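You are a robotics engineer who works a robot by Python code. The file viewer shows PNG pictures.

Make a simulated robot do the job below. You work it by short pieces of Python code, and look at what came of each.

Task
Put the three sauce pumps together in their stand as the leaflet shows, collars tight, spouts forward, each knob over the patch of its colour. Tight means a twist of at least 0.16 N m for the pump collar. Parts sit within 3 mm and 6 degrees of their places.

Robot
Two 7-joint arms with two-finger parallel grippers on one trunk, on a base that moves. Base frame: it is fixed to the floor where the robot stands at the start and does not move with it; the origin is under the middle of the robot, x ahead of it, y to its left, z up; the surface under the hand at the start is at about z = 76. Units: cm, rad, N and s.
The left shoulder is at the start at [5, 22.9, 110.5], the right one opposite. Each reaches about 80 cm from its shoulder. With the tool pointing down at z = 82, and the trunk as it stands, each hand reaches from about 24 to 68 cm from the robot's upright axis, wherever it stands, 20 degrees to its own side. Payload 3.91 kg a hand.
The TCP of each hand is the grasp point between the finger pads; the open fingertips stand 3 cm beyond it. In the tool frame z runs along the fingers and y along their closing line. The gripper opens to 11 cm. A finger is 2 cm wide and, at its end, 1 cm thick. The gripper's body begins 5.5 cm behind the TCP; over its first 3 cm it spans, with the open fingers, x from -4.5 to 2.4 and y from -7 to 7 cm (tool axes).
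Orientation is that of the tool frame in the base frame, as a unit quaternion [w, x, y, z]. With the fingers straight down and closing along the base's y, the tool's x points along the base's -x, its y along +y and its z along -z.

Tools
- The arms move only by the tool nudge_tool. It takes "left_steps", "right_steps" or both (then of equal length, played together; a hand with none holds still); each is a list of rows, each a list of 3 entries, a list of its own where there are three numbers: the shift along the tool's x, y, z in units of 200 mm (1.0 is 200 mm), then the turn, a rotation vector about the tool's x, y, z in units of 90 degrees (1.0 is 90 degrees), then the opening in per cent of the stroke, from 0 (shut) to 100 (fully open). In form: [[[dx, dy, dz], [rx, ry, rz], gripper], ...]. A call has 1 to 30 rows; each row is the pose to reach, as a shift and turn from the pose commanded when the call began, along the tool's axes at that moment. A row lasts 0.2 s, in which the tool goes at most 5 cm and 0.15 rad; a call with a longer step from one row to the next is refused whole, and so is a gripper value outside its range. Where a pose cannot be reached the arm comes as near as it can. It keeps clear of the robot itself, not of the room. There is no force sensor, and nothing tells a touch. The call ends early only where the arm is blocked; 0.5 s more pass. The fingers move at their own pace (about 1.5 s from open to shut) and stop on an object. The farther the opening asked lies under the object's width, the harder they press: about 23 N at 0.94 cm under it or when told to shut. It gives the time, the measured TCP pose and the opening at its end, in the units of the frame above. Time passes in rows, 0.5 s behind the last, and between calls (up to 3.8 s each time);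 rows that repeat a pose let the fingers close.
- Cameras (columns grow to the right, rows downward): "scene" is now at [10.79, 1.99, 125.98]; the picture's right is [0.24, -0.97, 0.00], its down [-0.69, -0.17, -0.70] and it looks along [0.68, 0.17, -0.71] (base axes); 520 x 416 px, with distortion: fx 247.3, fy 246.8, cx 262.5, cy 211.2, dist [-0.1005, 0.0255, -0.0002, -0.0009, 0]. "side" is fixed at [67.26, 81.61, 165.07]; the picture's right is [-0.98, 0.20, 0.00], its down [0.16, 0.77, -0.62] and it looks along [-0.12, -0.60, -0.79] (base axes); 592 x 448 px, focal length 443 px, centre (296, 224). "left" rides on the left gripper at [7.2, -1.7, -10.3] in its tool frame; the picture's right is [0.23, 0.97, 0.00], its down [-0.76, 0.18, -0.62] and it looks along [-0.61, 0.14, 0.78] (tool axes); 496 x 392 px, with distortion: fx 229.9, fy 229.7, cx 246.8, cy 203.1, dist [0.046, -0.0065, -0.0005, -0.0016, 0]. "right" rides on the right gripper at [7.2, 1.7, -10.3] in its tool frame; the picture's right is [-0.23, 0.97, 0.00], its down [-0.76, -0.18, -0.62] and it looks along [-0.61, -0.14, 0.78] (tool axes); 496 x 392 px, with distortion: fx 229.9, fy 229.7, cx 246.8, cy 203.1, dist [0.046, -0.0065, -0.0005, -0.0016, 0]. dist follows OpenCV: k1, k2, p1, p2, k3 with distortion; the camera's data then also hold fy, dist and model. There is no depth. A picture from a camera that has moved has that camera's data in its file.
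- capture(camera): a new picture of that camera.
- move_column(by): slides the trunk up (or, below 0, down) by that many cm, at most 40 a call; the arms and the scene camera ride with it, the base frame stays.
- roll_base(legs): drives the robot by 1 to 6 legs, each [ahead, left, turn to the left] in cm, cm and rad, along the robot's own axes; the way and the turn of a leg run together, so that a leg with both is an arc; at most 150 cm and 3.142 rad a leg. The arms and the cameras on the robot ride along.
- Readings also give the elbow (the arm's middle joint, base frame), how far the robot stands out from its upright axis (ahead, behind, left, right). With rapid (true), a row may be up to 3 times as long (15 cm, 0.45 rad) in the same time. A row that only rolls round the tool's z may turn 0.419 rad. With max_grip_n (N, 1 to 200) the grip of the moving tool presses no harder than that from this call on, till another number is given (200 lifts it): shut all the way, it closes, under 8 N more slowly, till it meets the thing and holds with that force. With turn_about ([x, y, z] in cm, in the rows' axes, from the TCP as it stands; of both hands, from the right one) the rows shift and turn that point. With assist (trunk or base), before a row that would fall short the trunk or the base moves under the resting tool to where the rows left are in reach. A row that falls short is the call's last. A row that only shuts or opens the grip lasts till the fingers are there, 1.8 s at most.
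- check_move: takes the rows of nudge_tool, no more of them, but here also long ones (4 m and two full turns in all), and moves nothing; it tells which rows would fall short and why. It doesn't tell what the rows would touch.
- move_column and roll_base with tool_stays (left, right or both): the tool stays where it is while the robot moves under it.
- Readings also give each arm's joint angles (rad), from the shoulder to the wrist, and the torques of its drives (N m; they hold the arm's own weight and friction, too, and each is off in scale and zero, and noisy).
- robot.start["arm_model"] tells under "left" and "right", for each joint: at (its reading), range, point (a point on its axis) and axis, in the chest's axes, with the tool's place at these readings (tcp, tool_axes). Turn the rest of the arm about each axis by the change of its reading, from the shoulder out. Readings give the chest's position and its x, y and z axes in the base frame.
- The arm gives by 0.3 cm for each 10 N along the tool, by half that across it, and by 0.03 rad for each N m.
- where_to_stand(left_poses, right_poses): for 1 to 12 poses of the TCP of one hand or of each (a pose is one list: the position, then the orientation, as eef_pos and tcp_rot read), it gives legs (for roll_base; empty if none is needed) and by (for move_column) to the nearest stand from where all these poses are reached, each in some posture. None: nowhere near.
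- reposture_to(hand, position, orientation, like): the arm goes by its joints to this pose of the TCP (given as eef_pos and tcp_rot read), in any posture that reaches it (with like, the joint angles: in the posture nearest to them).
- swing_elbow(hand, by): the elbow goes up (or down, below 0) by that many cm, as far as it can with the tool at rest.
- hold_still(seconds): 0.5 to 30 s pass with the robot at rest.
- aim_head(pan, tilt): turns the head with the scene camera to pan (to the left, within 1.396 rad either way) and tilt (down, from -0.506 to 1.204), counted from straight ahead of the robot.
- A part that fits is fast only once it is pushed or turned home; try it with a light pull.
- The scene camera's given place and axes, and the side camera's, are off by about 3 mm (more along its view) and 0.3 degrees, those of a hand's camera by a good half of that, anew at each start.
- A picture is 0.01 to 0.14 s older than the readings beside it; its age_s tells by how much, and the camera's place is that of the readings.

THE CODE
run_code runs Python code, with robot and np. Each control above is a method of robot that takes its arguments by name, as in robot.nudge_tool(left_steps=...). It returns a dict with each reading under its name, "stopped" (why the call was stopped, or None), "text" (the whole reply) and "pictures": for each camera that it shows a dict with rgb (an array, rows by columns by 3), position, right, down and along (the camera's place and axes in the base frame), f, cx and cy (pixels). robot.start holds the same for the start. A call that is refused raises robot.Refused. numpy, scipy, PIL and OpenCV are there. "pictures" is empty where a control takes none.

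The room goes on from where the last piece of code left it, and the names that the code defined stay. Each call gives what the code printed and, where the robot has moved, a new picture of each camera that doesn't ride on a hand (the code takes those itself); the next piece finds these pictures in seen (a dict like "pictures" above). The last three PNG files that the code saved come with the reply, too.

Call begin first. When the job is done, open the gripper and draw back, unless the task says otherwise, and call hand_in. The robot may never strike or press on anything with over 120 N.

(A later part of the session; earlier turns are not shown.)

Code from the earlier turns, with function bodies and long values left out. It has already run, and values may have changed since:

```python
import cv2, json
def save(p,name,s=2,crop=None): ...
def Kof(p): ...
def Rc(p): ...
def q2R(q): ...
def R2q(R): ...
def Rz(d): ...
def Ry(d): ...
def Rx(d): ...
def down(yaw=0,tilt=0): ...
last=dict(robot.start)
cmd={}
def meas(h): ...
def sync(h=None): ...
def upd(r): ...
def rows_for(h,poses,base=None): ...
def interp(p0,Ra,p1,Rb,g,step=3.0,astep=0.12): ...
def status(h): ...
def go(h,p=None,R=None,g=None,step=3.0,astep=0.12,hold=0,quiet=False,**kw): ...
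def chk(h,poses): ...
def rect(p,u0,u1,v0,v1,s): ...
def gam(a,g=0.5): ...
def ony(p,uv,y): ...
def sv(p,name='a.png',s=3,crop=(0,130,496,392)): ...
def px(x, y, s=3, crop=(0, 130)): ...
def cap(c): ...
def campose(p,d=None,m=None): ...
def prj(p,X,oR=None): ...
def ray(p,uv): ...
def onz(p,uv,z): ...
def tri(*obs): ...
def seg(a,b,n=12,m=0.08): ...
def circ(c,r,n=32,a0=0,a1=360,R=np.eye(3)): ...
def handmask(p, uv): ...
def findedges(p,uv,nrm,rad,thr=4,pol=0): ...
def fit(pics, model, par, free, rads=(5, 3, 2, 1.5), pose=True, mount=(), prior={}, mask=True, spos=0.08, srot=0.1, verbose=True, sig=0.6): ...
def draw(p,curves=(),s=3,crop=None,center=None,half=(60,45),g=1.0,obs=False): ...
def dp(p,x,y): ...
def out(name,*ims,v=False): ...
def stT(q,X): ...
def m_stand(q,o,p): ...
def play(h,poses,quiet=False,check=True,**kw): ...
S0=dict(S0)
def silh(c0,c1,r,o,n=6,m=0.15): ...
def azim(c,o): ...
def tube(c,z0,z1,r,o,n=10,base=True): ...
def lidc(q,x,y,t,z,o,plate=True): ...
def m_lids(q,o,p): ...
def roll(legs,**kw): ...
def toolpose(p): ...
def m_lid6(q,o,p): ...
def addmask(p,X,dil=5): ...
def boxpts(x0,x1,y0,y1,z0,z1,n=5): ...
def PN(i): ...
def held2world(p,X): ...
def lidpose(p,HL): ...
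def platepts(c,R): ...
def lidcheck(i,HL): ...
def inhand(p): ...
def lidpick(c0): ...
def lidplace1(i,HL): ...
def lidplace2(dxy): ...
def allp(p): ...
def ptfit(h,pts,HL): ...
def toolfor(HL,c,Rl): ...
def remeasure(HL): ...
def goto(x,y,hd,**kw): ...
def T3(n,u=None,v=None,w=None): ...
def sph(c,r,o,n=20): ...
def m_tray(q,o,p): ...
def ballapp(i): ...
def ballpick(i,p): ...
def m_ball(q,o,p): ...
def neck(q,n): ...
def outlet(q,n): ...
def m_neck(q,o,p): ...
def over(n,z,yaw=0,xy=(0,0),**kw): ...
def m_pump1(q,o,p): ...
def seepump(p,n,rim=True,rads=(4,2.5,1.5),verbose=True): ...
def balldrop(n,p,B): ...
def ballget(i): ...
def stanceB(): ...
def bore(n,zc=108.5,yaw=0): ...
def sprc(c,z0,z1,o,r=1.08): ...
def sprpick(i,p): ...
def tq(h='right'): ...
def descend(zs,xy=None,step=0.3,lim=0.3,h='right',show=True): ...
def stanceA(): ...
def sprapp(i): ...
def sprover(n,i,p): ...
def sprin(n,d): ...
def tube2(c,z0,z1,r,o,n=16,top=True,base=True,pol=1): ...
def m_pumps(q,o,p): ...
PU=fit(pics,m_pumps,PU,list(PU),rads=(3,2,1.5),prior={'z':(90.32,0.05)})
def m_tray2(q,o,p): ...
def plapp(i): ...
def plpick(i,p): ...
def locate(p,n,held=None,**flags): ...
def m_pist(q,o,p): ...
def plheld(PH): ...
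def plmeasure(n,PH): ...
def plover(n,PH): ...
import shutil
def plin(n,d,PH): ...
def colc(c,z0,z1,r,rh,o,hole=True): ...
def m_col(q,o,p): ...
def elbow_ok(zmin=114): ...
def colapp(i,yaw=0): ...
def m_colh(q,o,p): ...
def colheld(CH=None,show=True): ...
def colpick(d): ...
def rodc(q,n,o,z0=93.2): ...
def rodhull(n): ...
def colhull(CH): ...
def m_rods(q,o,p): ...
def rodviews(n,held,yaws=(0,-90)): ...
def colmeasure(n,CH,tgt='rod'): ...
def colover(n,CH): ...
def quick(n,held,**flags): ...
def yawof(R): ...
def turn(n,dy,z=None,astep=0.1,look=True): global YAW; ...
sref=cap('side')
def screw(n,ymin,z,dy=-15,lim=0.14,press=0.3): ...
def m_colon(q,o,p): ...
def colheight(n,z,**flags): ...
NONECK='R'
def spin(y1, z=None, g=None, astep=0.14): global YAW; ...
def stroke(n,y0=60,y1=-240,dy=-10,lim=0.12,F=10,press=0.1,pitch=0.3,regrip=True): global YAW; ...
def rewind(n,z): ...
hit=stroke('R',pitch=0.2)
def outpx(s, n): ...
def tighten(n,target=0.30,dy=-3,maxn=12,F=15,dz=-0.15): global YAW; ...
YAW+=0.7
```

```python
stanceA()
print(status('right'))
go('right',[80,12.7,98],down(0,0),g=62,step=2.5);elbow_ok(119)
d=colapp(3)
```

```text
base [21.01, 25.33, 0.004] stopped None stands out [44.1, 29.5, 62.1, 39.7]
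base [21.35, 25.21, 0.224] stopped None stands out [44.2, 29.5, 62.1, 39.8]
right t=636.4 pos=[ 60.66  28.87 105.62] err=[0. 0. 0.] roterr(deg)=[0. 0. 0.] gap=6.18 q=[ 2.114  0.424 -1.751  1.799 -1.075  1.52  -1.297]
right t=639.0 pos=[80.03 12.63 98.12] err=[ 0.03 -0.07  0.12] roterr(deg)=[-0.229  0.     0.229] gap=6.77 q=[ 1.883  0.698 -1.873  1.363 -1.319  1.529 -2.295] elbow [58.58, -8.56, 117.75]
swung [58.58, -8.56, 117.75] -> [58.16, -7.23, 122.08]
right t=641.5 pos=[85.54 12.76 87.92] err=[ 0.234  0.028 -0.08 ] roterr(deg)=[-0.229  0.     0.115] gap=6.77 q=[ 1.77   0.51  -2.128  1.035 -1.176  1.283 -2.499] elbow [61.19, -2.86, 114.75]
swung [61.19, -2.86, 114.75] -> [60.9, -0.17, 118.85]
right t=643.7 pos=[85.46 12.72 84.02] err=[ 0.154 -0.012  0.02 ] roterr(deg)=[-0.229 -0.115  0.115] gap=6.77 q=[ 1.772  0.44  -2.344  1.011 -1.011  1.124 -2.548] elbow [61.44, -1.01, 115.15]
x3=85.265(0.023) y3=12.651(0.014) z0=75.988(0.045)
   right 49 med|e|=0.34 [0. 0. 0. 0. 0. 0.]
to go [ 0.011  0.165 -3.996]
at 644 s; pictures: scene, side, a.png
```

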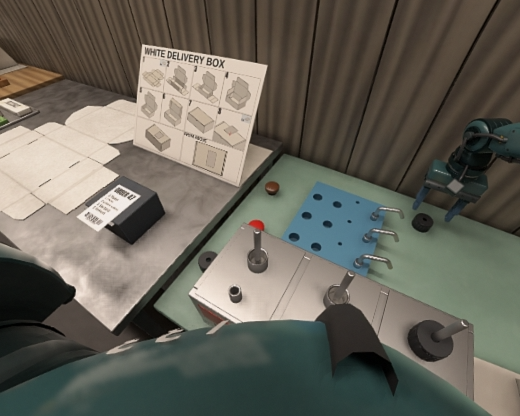

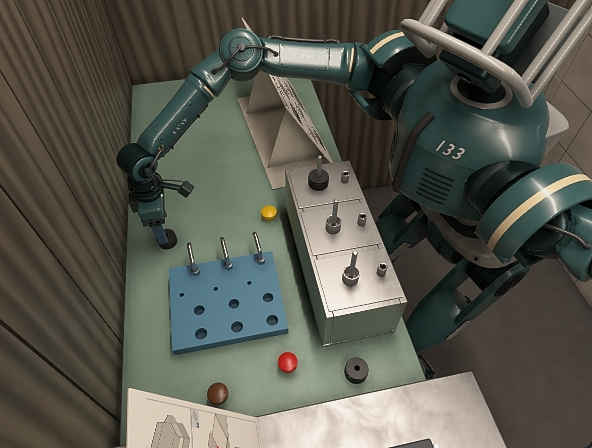

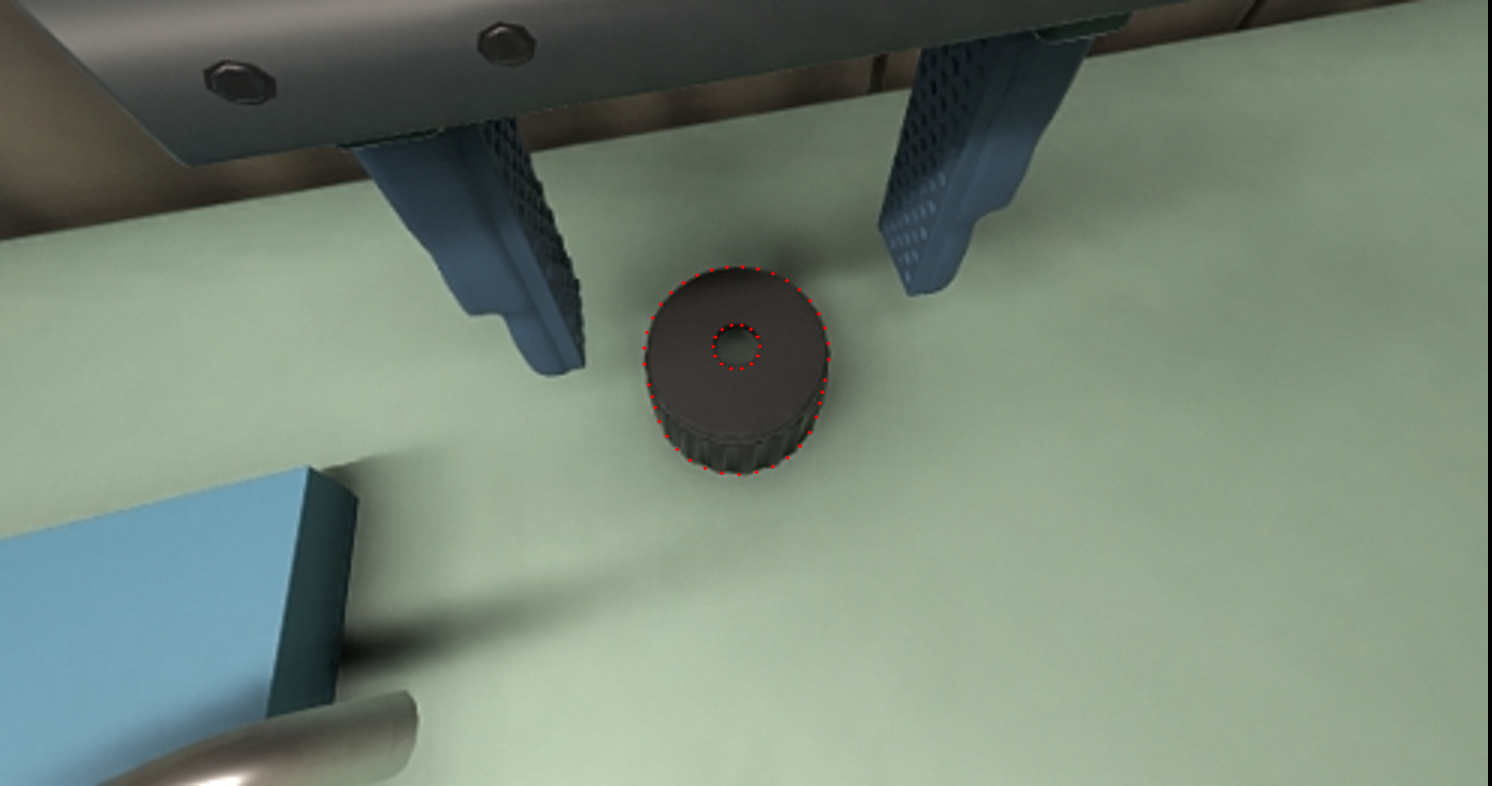

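```python
CH=colpick(d);shutil.copy('a.png','c.png')
go('right',[78,14,100],step=2,quiet=True)
go('right',[62,24,106],step=2.5,quiet=True)
_locate=locate
def locate(p,n,held=None,**flags):
    flags.setdefault('noneck',NONECK)
    for k in NONECK: addmask(p,np.vstack([circ([PU['x'+k],PU['y'+k],93.6],2.3,16),circ([PU['x'+k],PU['y'+k],90.9],2.3,16)]),5)
    _locate(p,n,held,**flags)
ps=rodviews('M',colhull(CH));shutil.copy('a.png','b.png')
d=colover('M',CH)
```

```text
swung [61.73, -1.36, 112.89] -> [61.98, 0.89, 114.91]
right t=646.9 pos=[85.42 12.92 80.07] err=[0.104 0.023 0.066] roterr(deg)=[-0.229 -0.115  0.115] gap=6.77 q=[ 1.709  0.375 -2.447  0.946 -0.911  1.03  -2.595] elbow [62.12, 0.69, 113.56]
x=-0.019(0.029) y=0.010(0.014) z=-1.453(0.037) ry=0.328(0.630)
   right 42 med|e|=0.17 [0. 0. 0. 0. 0. 0.]
right t=648.8 pos=[85.42 12.96 80.1 ] err=[0.104 0.063 0.096] roterr(deg)=[-0.229 -0.115  0.115] gap=4.58 q=[ 1.709  0.375 -2.447  0.946 -0.909  1.03  -2.595] elbow [62.12, 0.69, 113.56]
x=-0.030(0.028) y=0.037(0.014) z=-1.478(0.037) ry=0.232(0.611)
   right 42 med|e|=0.17 [0. 0. 0. 0. 0. 0.]
right t=650.9 pos=[85.4  12.96 88.03] err=[0.084 0.063 0.026] roterr(deg)=[-0.229 -0.115  0.115] gap=4.58 q=[ 1.78   0.492 -2.183  1.037 -1.136  1.244 -2.503] elbow [61.13, -2.41, 116.03]
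x=0.006(0.028) y=0.041(0.016) z=-1.487(0.037) ry=1.186(0.639)
   right 40 med|e|=0.23 [0. 0. 0. 0. 0. 0.]
  located: n=89 med=0.38 d= [ 0.009  0.009  0.102  0.083 -0.061  0.003] true-cmd [-0.1   -0.126  0.124] rot [ 0.041 -0.064  0.018]
  located: n=76 med=0.19 d= [-0.014  0.14   0.047  0.023  0.04  -0.028] true-cmd [0.027 0.01  0.147] rot [-0.082 -0.065 -0.01 ]
rxM=48.066(0.015) ryM=27.341(0.015) rzM=99.244(0.076)
   right 20 med|e|=0.24 [ 0.009  0.009  0.102  0.083 -0.061  0.003]
   right 23 med|e|=0.31 [-0.014  0.14   0.047  0.023  0.04  -0.028]
rod top - neck 0.036440277855561476 0.030434229240935196
right t=664.2 pos=[ 48.25  27.33 102.44] err=[ 0.02 -0.08  0.14] roterr(deg)=[ 0.    -0.344  0.229] gap=4.58 q=[ 2.234  0.394 -1.766  2.227 -1.03   1.283 -1.229] elbow [56.39, -0.85, 128.79]
  located: n=119 med=0.21 d= [-0.132 -0.009  0.022  0.052  0.046  0.095] true-cmd [-0.155 -0.082  0.042] rot [ 0.107 -0.206  0.151]
collar top [ 48.087  27.372 100.855] d [-0.02  -0.032]
right t=665.0 pos=[ 48.29  27.33 101.71] err=[ 0.081 -0.049  0.01 ] roterr(deg)=[ 0.    -0.115  0.   ] gap=4.58 q=[ 2.224  0.391 -1.777  2.234 -1.045  1.272 -1.22 ] elbow [56.39, -0.47, 128.66]
  located: n=120 med=0.18 d= [-0.042 -0.068  0.03   0.008  0.04   0.011] true-cmd [-0.114 -0.068  0.072] rot [ 0.087 -0.15   0.125]
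collar top [ 48.105  27.355 100.284] d [-0.039 -0.014]
at 665 s; pictures: scene, side, c.png, b.png, a.png
```

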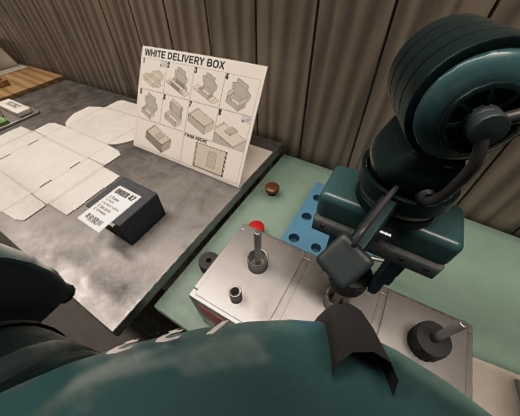

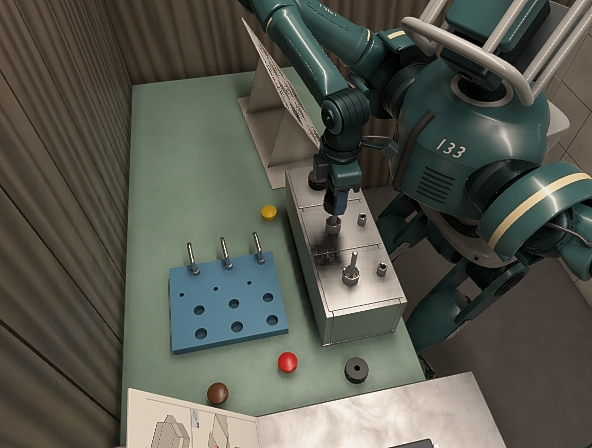

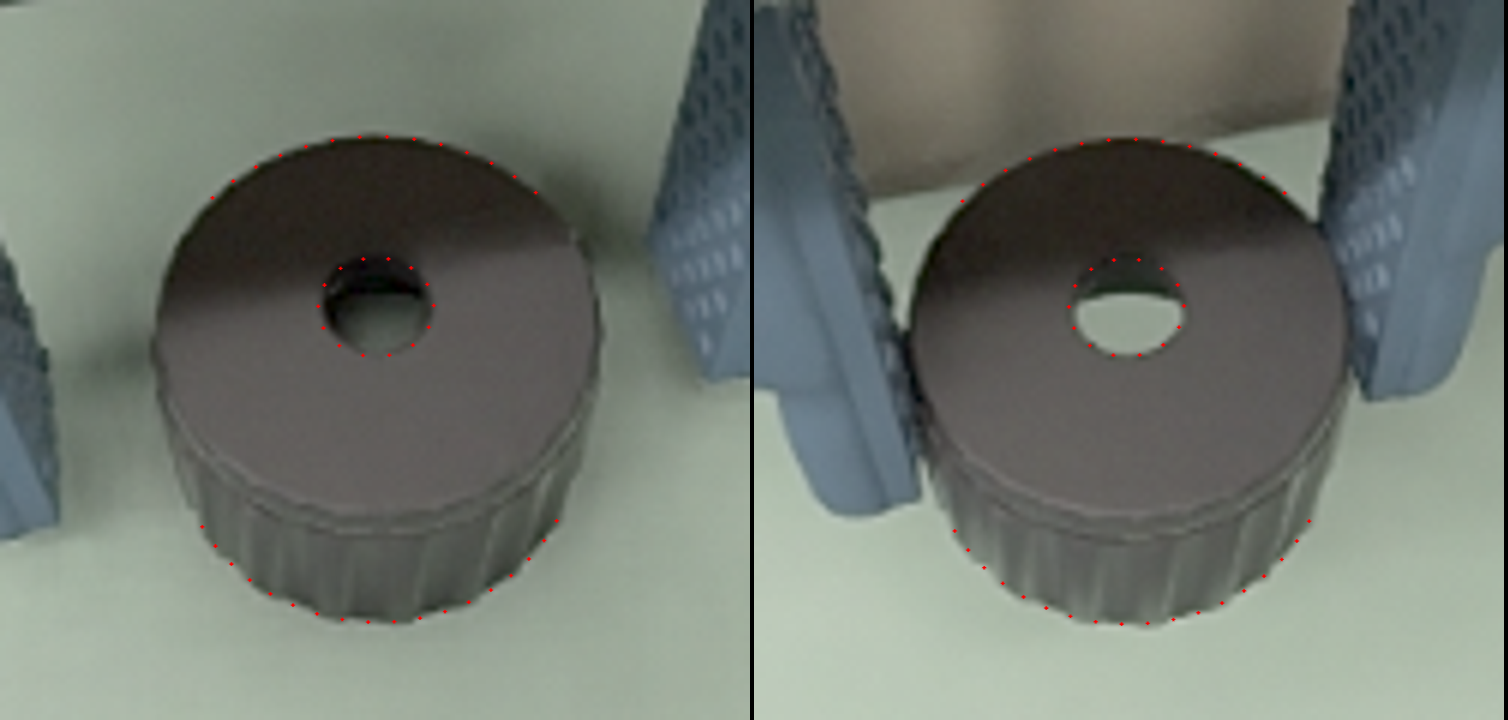

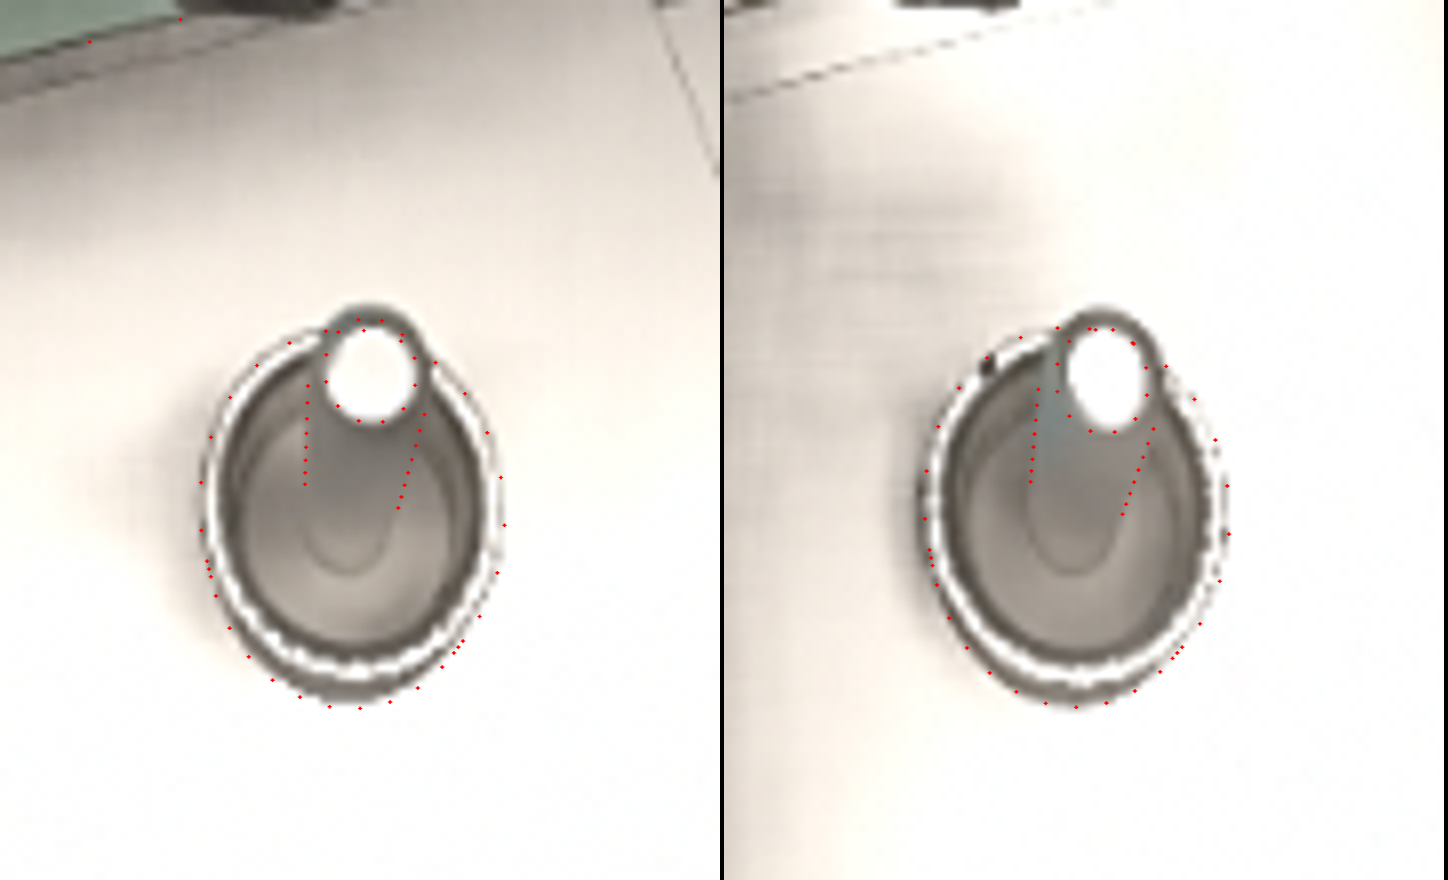

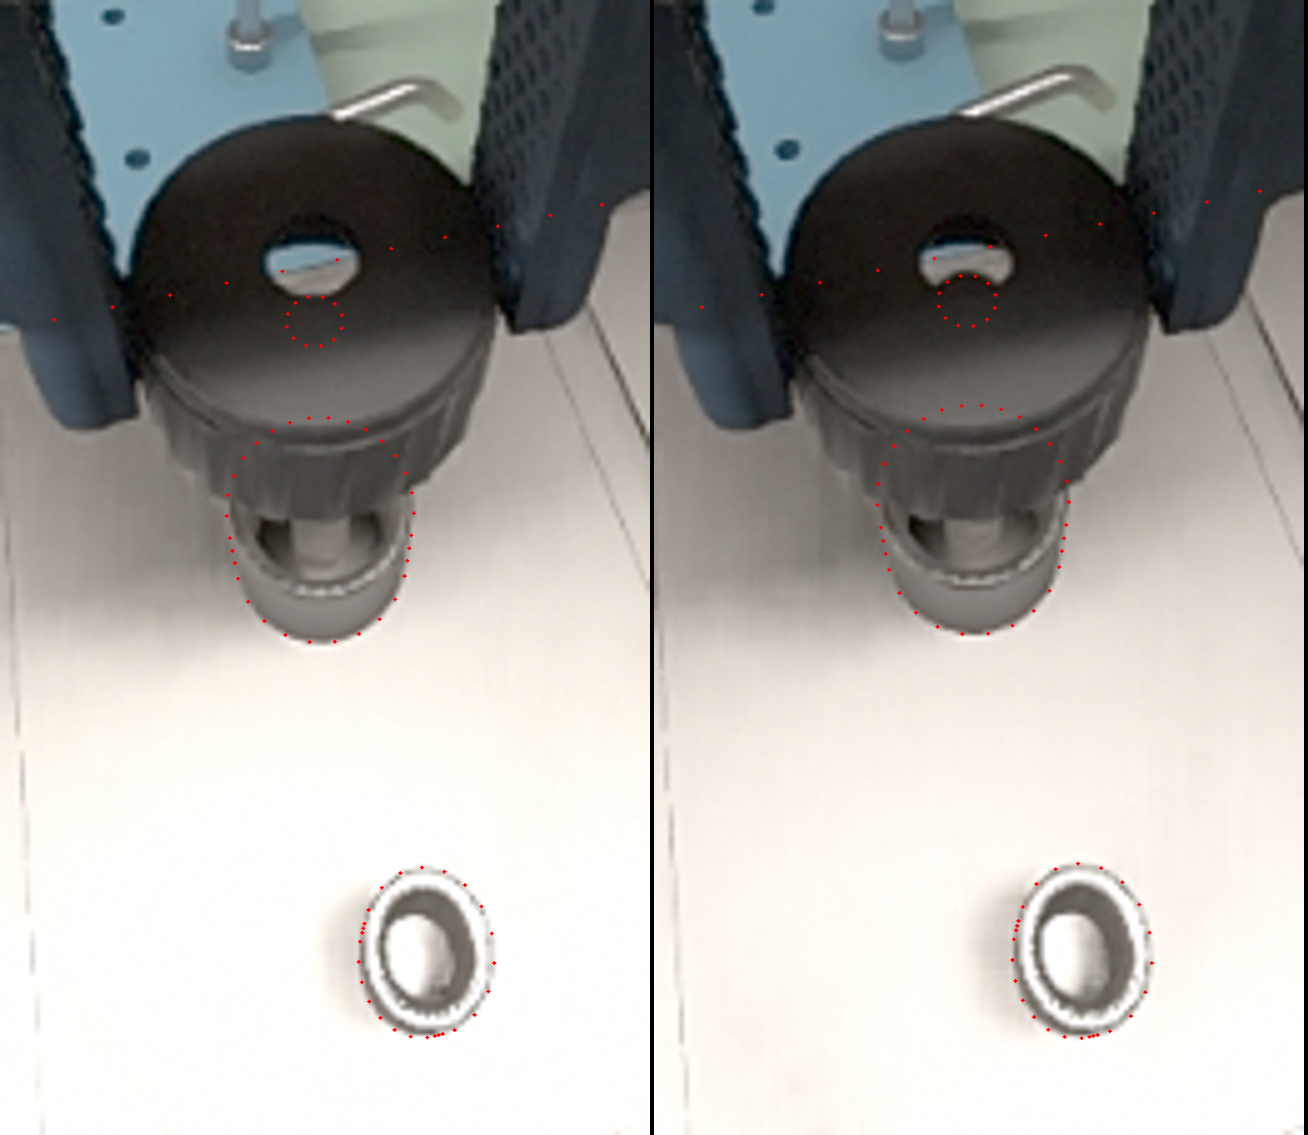

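```python
def colseat(n,CH,d):
    global YAW
    ok=descend([101.3,100.9,100.4,99,97.5],xy=d,lim=0.33);assert ok
    d,im=colmeasure(n,CH,'neck');assert np.abs(d).max()<0.3
    go('right',cmd['right'][0]+[*d,0],hold=1,quiet=True)
    t0=tq()
    for z in(96.8,96.3,95.9,95.6,95.3,95.0):
        go('right',cmd['right'][0]*[1,1,0]+[0,0,z],step=0.3,hold=1,quiet=True)
        p,t,R=quick(n,colhull(CH),noneck=NONECK)
        if z==96.8: e0=t[2]-z
        print(z,t,'dev',t-cmd['right'][0],'dtq',tq()-t0)
        if t[2]-z-e0>0.2: break
    YAW=0.
    return t[2]+CH['z']
top=colseat('M',CH,[-0.03,0.0]);print('collar top',top)
assert 94.0<top<94.35
sref=cap('side')
hit=stroke('M',regrip=False,pitch=0.2,dy=-15)
NONECK='RM'
q,p=rewind('M',94.0)
```

```text
z 101.30 dev [-0.12  0.01  0.07] dtq [-0.51 -0.43 -0.25  0.44 -0.08 -0.07  0.05] gap 4.58
  z 100.90 dev [-0.19  0.02  0.  ] dtq [-0.52 -0.52 -0.2   0.45 -0.08 -0.08  0.03] gap 4.58
  z 100.40 dev [-0.1   0.1   0.03] dtq [-0.54 -0.61 -0.24  0.52 -0.09 -0.06  0.03] gap 4.58
  z 99.00 dev [-0.05  0.04 -0.05] dtq [-0.51 -0.31 -0.2   0.63 -0.03 -0.02  0.02] gap 4.58
  z 97.50 dev [ 0.02  0.11 -0.07] dtq [-0.13 -0.33 -0.06  0.88 -0.04 -0.05  0.02] gap 4.58
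  located: n=98 med=0.20 d= [ 0.07   0.012  0.019  0.078  0.025 -0.006] true-cmd [-0.151 -0.042  0.029] rot [ 0.016 -0.282  0.117]
collar top [48.042 27.378 96.042] d [-0.012 -0.068]
96.8 [48.048 27.21  96.765] dev [-0.12  -0.101 -0.035] dtq [ 0.33 -0.51  0.21  0.01  0.07  0.02  0.05]
96.3 [48.037 27.229 96.328] dev [-0.13  -0.082  0.028] dtq [-0.23 -0.62 -0.03  0.35 -0.06 -0.04  0.02]
95.9 [48.038 27.225 95.964] dev [-0.129 -0.086  0.064] dtq [ 0.1  -0.36  0.21  0.35  0.03 -0.02 -0.01]
95.6 [48.02  27.242 95.688] dev [-0.147 -0.069  0.088] dtq [ 0.05 -0.78 -0.33  0.34  0.18  0.08 -0.04]
95.3 [48.015 27.239 95.664] dev [-0.152 -0.072  0.364] dtq [-1.85 -0.56 -1.53  1.18 -0.08 -0.25 -0.05]
collar top 94.17629971860922
-15:0.05/4.58 -30:0.02/4.58 -45:0.02/4.58 -60:0.01/4.58 -75:0.03/4.58 -90:-0.05/4.58 -105:0.04/4.58 -120:0.03/4.58 -135:0.02/4.58 -150:0.04/4.58 -165:0.02/4.58 -180:0.04/4.58 -195:0.04/4.62 -210:-0.02/4.62 -225:0.02/4.62 -240:0.03/4.62
right t=689.7 pos=[48.06 27.29 95.46] err=[-0.107 -0.021  0.293] roterr(deg)=[ 0.042 -0.156  0.155] gap=4.62 q=[ 2.754 -0.079 -2.375  2.288 -0.417  0.553  2.377] [ 5.46  1.61  0.27 -1.94  0.05 -0.36  0.03]
  located: n=66 med=0.21 d= [-0.017 -0.049 -0.125 -0.008  0.033  0.059] true-cmd [-0.063 -0.112  0.044] rot [ 0.063 -0.187  0.101]
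x=48.010(0.016) y=27.279(0.011) z=94.011(0.030)
   right 38 med|e|=0.29 [-0.017 -0.049 -0.125 -0.008  0.033  0.059]
at 698 s; pictures: scene, side, a.png, b.png
```

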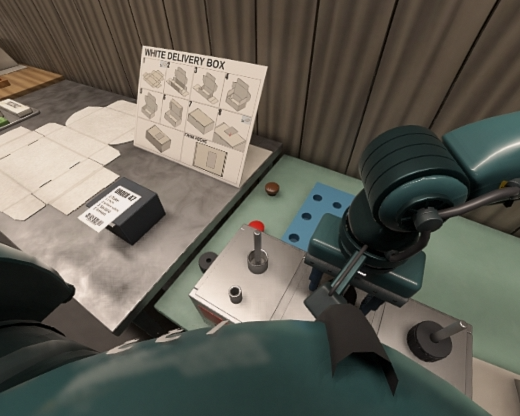

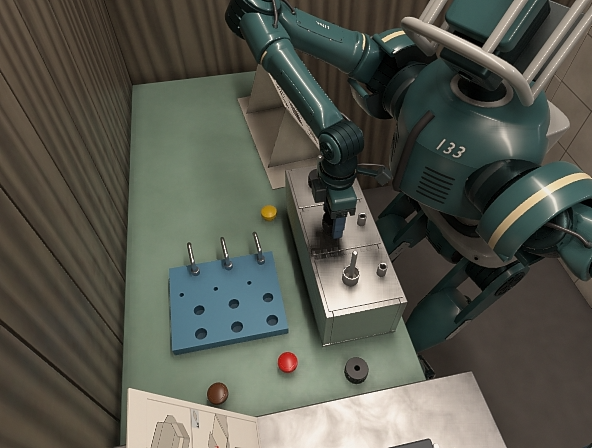

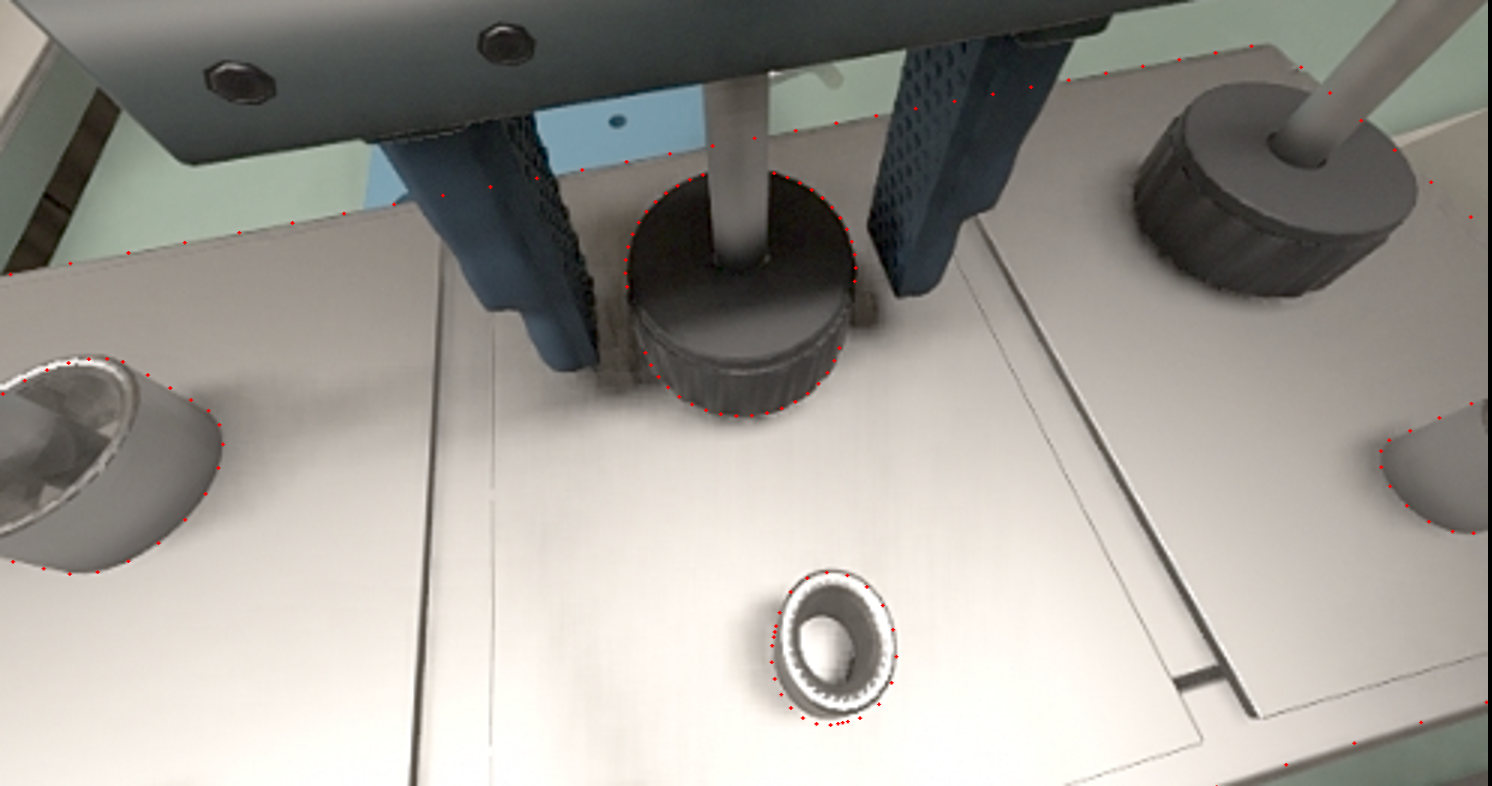

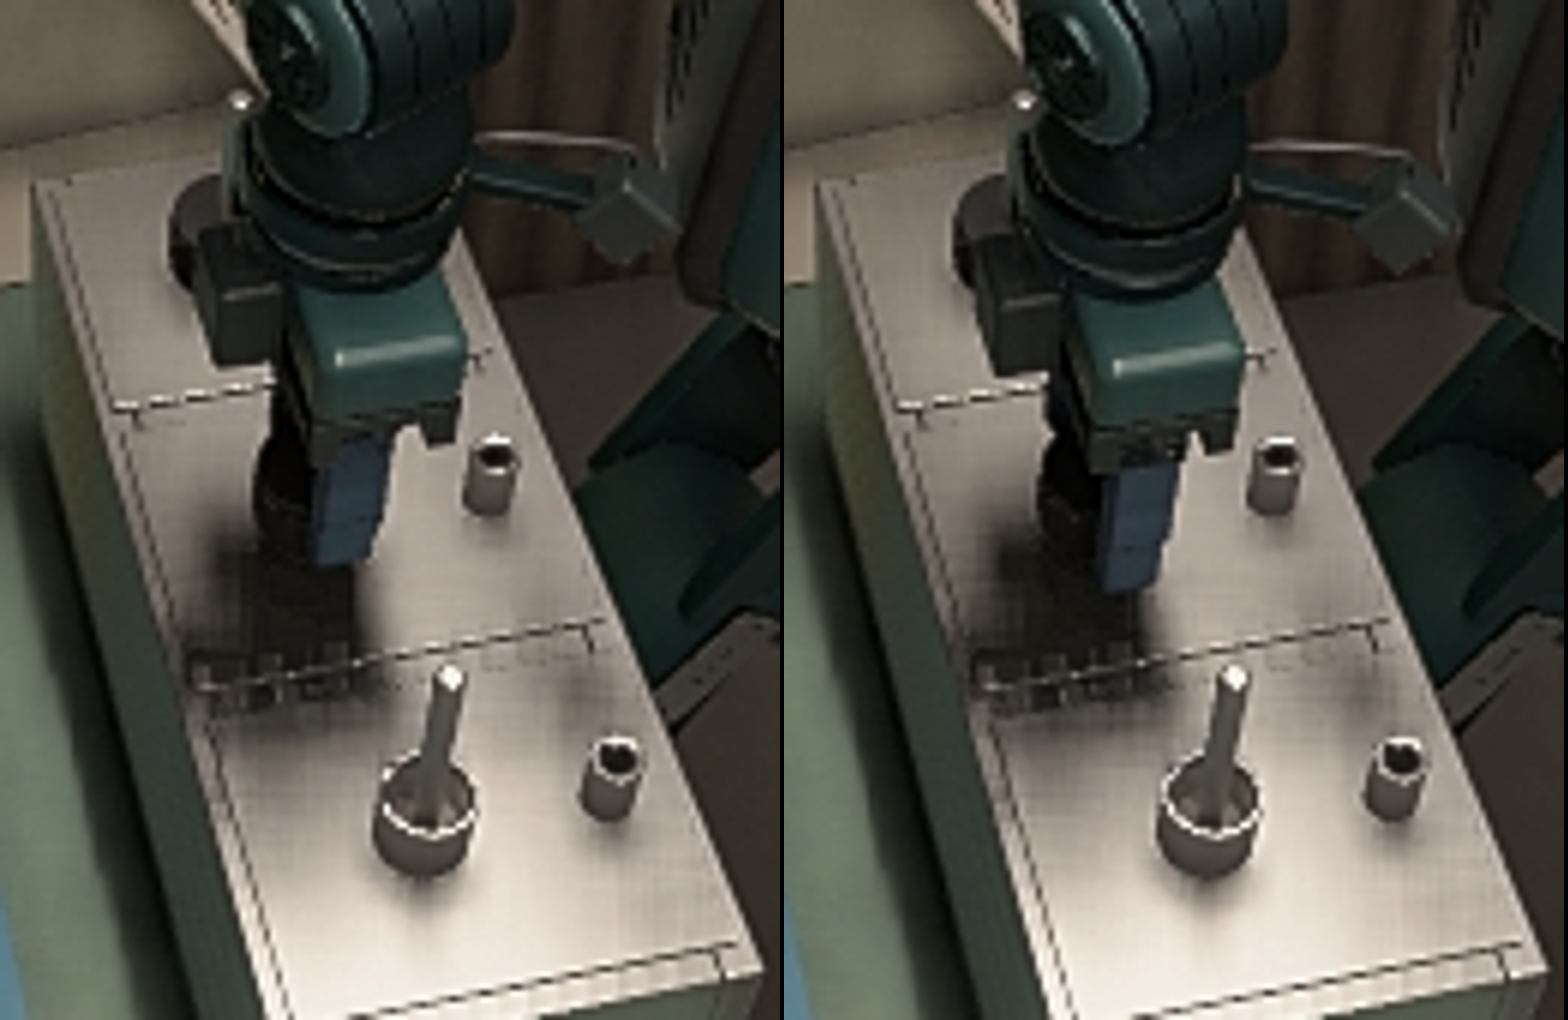

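```python
def morestrokes(n,top):
    for k in range(4):
        p=cap('right');off=toolpose(p)[0][2]-cmd['right'][0][2]
        go('right',cmd['right'][0]*[1,1,0]+[0,0,top+1.45-np.clip(off,-0.2,0.2)],quiet=True)
        hit=stroke(n,pitch=0.2,dy=-15 if top>93.85 else -10,lim=0.1)
        if hit: return True
        q,p=rewind(n,top-0.17);top=q['z']
    return False
hit=morestrokes('M',q['z'])
```

```text
45:0.02/4.59 30:0.03/4.59 15:0.03/4.58 0:0.03/4.56 -15:0.04/4.56 -30:0.04/4.56 -45:0.02/4.56 -60:-0.06/4.53 -75:0.01/4.51 -90:0.03/4.53 -105:0.02/4.49 -120:0.00/4.50 -135:0.00/4.48 -150:0.01/4.48 -165:0.01/4.44 -180:0.03/4.44 -195:0.04/4.44 -210:0.02/4.44 -225:0.03/4.44 -240:0.03/4.44
right t=721.0 pos=[48.21 27.34 95.05] err=[0.043 0.029 0.025] roterr(deg)=[-0.099  0.057  0.098] gap=4.44 q=[ 2.723 -0.068 -2.368  2.285 -0.471  0.559  2.426] [ 6.76  2.71  0.82 -2.46  0.03  0.07  0.03]
  located: n=59 med=0.16 d= [-0.04   0.067 -0.018  0.001  0.003  0.013] true-cmd [-0.135 -0.07   0.04 ] rot [-0.051 -0.244  0.279]
x=48.025(0.015) y=27.279(0.012) z=93.906(0.030)
   right 38 med|e|=0.24 [-0.04   0.067 -0.018  0.001  0.003  0.013]
45:0.03/4.63 30:0.03/4.63 15:0.01/4.63 0:0.02/4.63 -15:0.01/4.63 -30:0.02/4.63 -45:0.02/4.63 -60:0.02/4.63 -75:0.02/4.63 -90:0.01/4.63 -105:0.01/4.63 -120:0.01/4.60 -135:0.03/4.60 -150:0.02/4.60 -165:0.02/4.59 -180:0.01/4.59 -195:0.03/4.58 -210:-0.02/4.58 -225:0.02/4.57 -240:0.03/4.57
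right t=751.8 pos=[48.25 27.25 95.03] err=[ 0.083 -0.061 -0.002] roterr(deg)=[-0.256  0.015 -0.101] gap=4.57 q=[ 2.716 -0.061 -2.365  2.286 -0.496  0.564  2.449] [ 6.51  2.59  1.74 -2.81  0.27 -0.39  0.03]
  located: n=59 med=0.20 d= [-0.102  0.047  0.037  0.057  0.061 -0.17 ] true-cmd [-0.099 -0.107 -0.062] rot [ 0.245 -0.08   0.011]
x=48.025(0.015) y=27.280(0.011) z=93.740(0.030)
   right 38 med|e|=0.22 [-0.102  0.047  0.037  0.057  0.061 -0.17 ]
50:0.00/4.63 40:-0.01/4.63 30:0.02/4.63 20:0.02/4.63 10:0.02/4.63 0:0.02/4.63 -10:0.03/4.63 -20:0.03/4.63 -30:0.03/4.63 -40:0.02/4.63 -50:0.00/4.63 -60:0.02/4.63 -70:0.01/4.63 -80:0.02/4.63 -90:0.01/4.63 -100:0.03/4.63 -110:0.03/4.63 -120:0.02/4.63 -130:0.02/4.63 -140:0.02/4.66 -150:0.03/4.61 -160:0.11/4.63
right t=779.6 pos=[48.25 27.37 95.07] err=[0.083 0.059 0.003] roterr(deg)=[ 0.133 -0.093  0.282] gap=4.63 q=[ 2.452  0.164 -2.182  2.288 -0.977  0.798  1.464] [ 7.75  0.35  1.89 -1.92  0.04 -0.24  0.11]
at 780 s; pictures: scene, side, a.png, b.png
```

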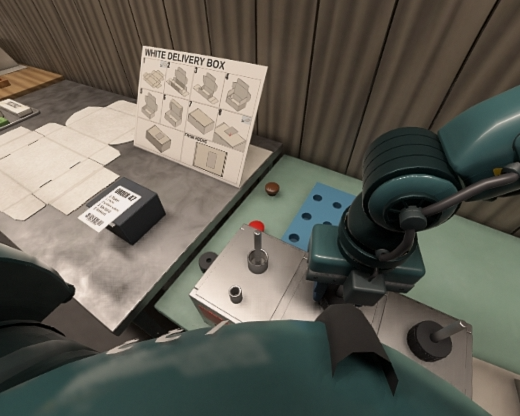

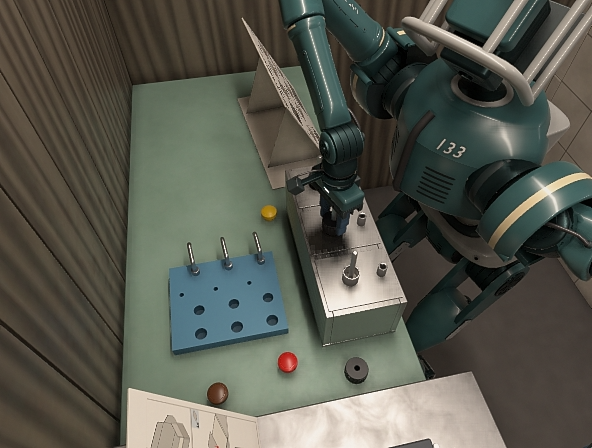

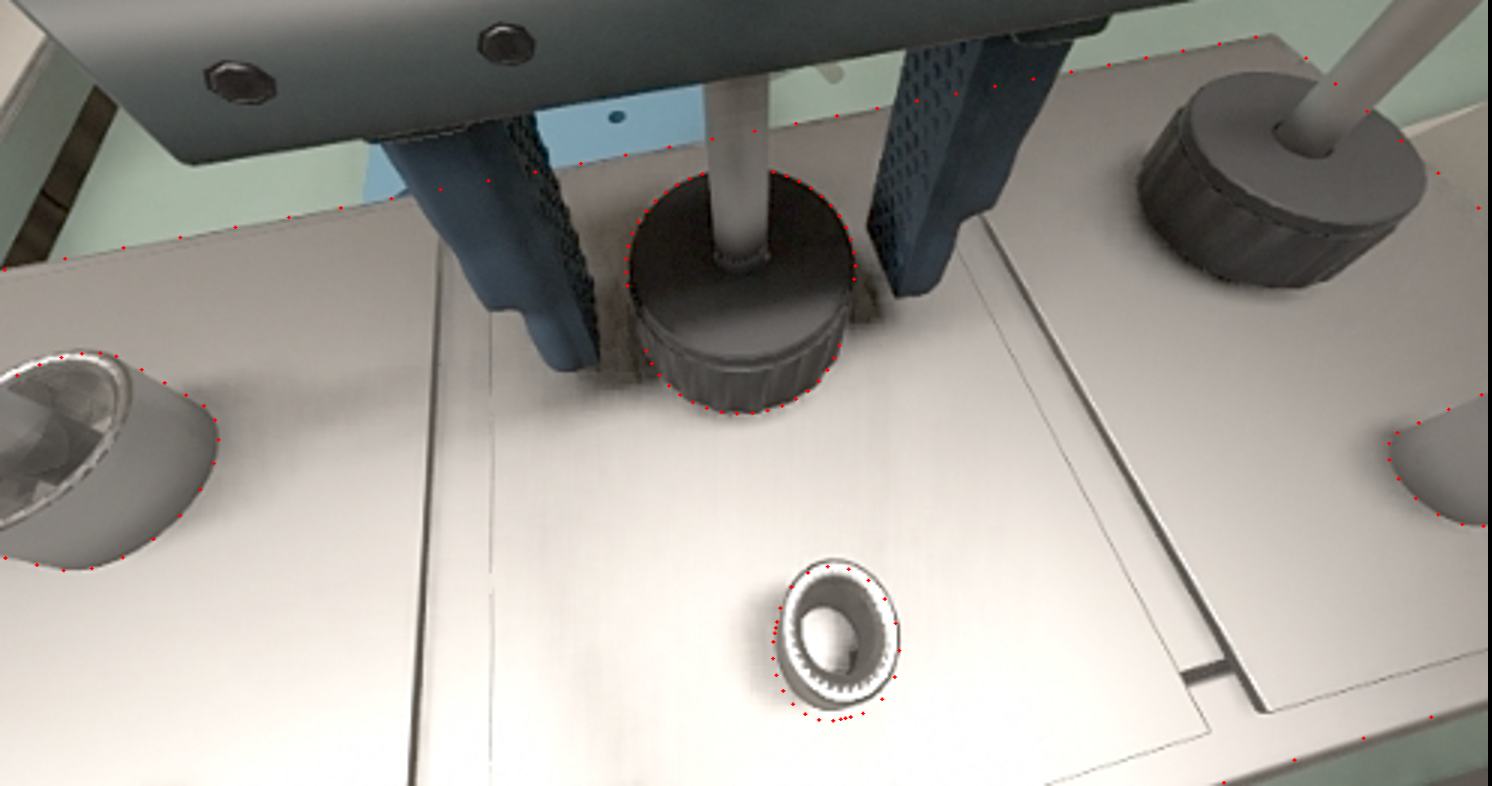

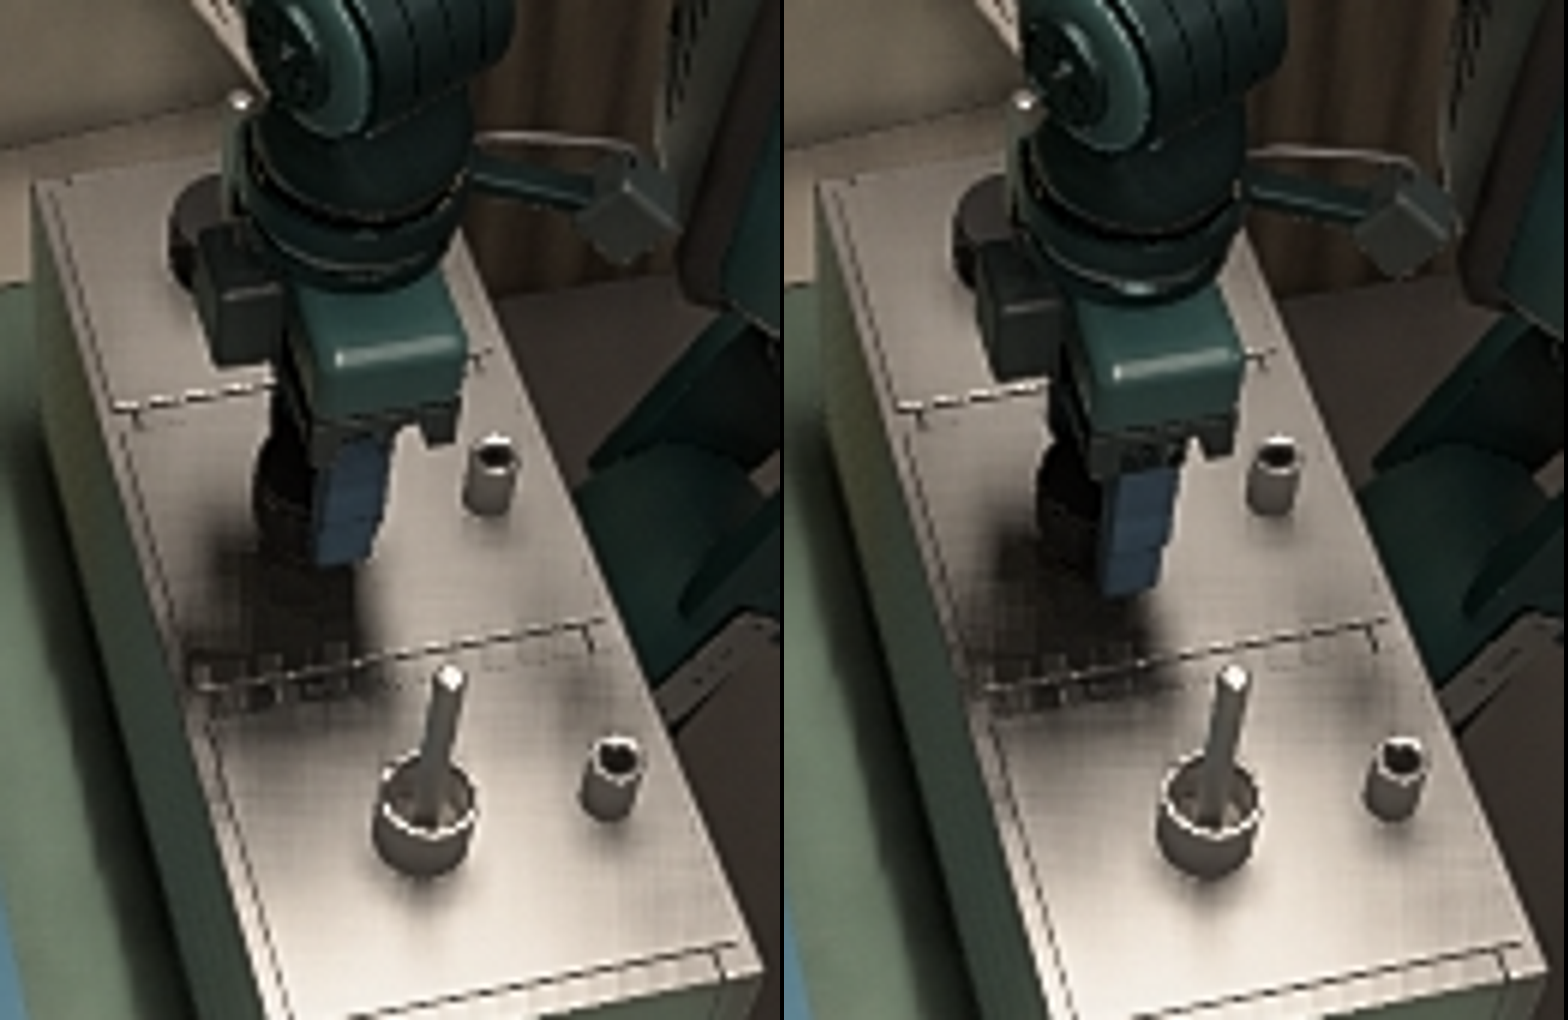

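```python
import inspect
tighten('M')
print(status('right'),tq())
```

```text
start [ 7.05  0.36  1.67 -1.62 -0.06 -0.25  0.06] (array([-0.2,  0. ]), 0.85)
-163 tq7 0.13 yawerr 0.36 gap 4.61 (array([-0.2,  0. ]), 0.81)
-166 tq7 0.13 yawerr 0.48 gap 4.62 (array([-0.2,  0. ]), 0.79)
-169 tq7 0.15 yawerr 0.25 gap 4.61 (array([0., 0.]), 0.79)
-172 tq7 0.13 yawerr 0.38 gap 4.61 (array([0., 0.]), 0.8)
-175 tq7 0.14 yawerr -0.07 gap 4.55 (array([0., 0.]), 0.87)
-178 tq7 0.06 yawerr 0.06 gap 4.54 (array([0., 0.]), 0.96)
-181 tq7 0.08 yawerr -0.03 gap 4.43 (array([-0.2,  0. ]), 0.97)
-184 tq7 0.19 yawerr 0.45 gap 4.43 (array([-0.2,  0. ]), 0.97)
-187 tq7 0.22 yawerr 0.46 gap 4.43 (array([-0.2,  0. ]), 0.96)
-190 tq7 0.19 yawerr 0.82 gap 4.43 (array([0. , 0.4]), 0.94)
-193 tq7 0.28 yawerr 0.71 gap 4.43 (array([0.2, 0.4]), 0.94)
-196 tq7 0.29 yawerr 0.83 gap 4.43 (array([0.2, 0.4]), 0.94)
right t=786.5 pos=[48.11 27.4  94.9 ] err=[-0.057  0.089 -0.017] roterr(deg)=[ 0.082 -0.243  0.826] gap=4.43 q=[ 2.559  0.075 -2.267  2.29  -0.829  0.677  1.958] [ 7.74  1.4   1.47 -1.93  0.29 -0.2   0.29]
at 787 s; pictures: scene, side
```

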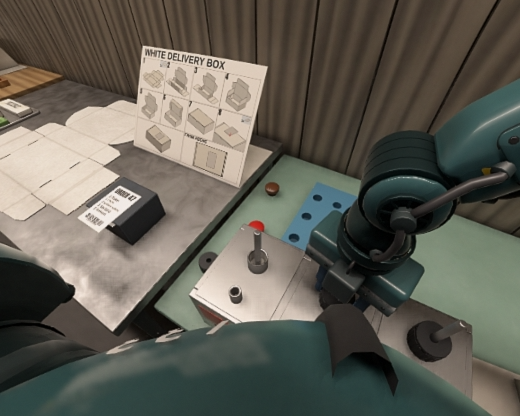

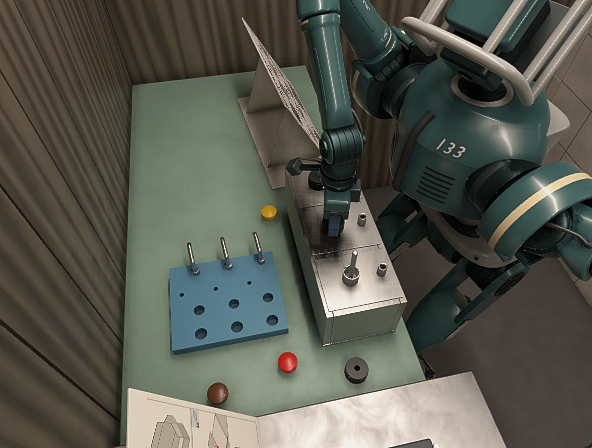

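```python
tighten('M',target=0.40,maxn=8,F=22,dz=0,dy=-2.5)
print(status('right'),tq())
```

```text
start [ 7.15  1.72  1.77 -2.34  0.25 -0.02  0.22] (array([0.2, 0.4]), 0.94)
-198.5 tq7 0.29 yawerr 0.67 gap 4.4 (array([0.2, 0.4]), 0.94)
-201.0 tq7 0.29 yawerr 0.61 gap 4.4 (array([0.2, 0.4]), 0.94)
-203.5 tq7 0.7 yawerr 1.24 gap 4.4 (array([0.2, 0.4]), 0.94)
right t=788.4 pos=[48.12 27.37 94.89] err=[-0.047  0.059 -0.027] roterr(deg)=[ 0.178 -0.271  1.24 ] gap=4.4 q=[ 2.583  0.056 -2.285  2.292 -0.791  0.653  2.049] [ 7.9   1.81  0.69 -2.28  0.45  0.08  0.7 ]
at 788 s; pictures: scene, side
```

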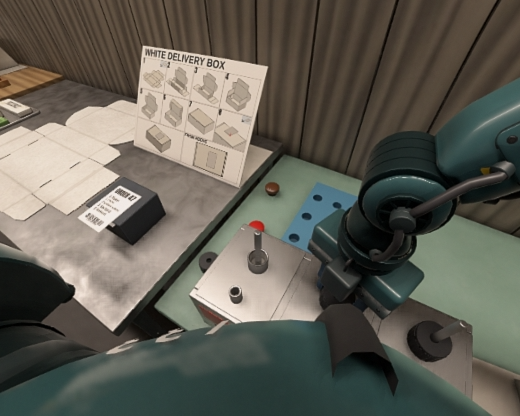

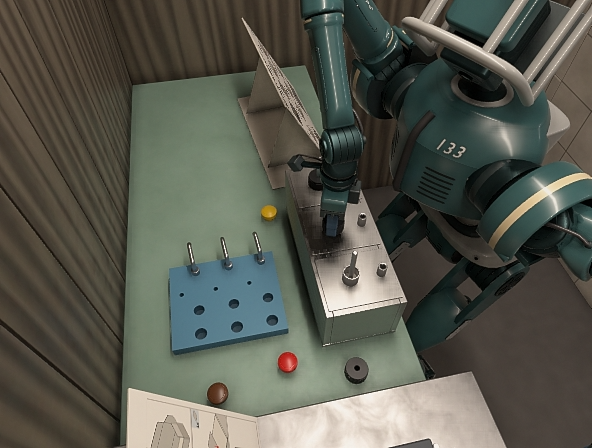

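```python
go('right',cmd['right'][0]+[0,0,0.15],down(YAW+1.0,0));YAW+=1.0
print(tq())
q,p=rewind('M',93.5)
print(q)
```

```text
right t=789.3 pos=[48.12 27.38 94.9 ] err=[-0.047  0.069 -0.167] roterr(deg)=[ 0.09  -0.135  0.712] gap=4.4 q=[ 2.583  0.056 -2.283  2.292 -0.792  0.656  2.042] elbow [48.55, 8.07, 136.92]
[ 9.59  4.21  2.4  -3.18  0.39  0.19  0.46]
  located: n=73 med=0.29 d= [-0.129 -0.043  0.118  0.132 -0.076 -0.008] true-cmd [-0.16  -0.138 -0.145] rot [ 0.214 -0.216  0.392]
x=47.997(0.016) y=27.258(0.011) z=93.515(0.032)
   right 39 med|e|=0.33 [-0.129 -0.043  0.118  0.132 -0.076 -0.008]
{'x': np.float64(47.997056465467644), 'y': np.float64(27.258381336919108), 'z': np.float64(93.51490590059791)}
at 797 s; pictures: scene, side, a.png, b.png
```

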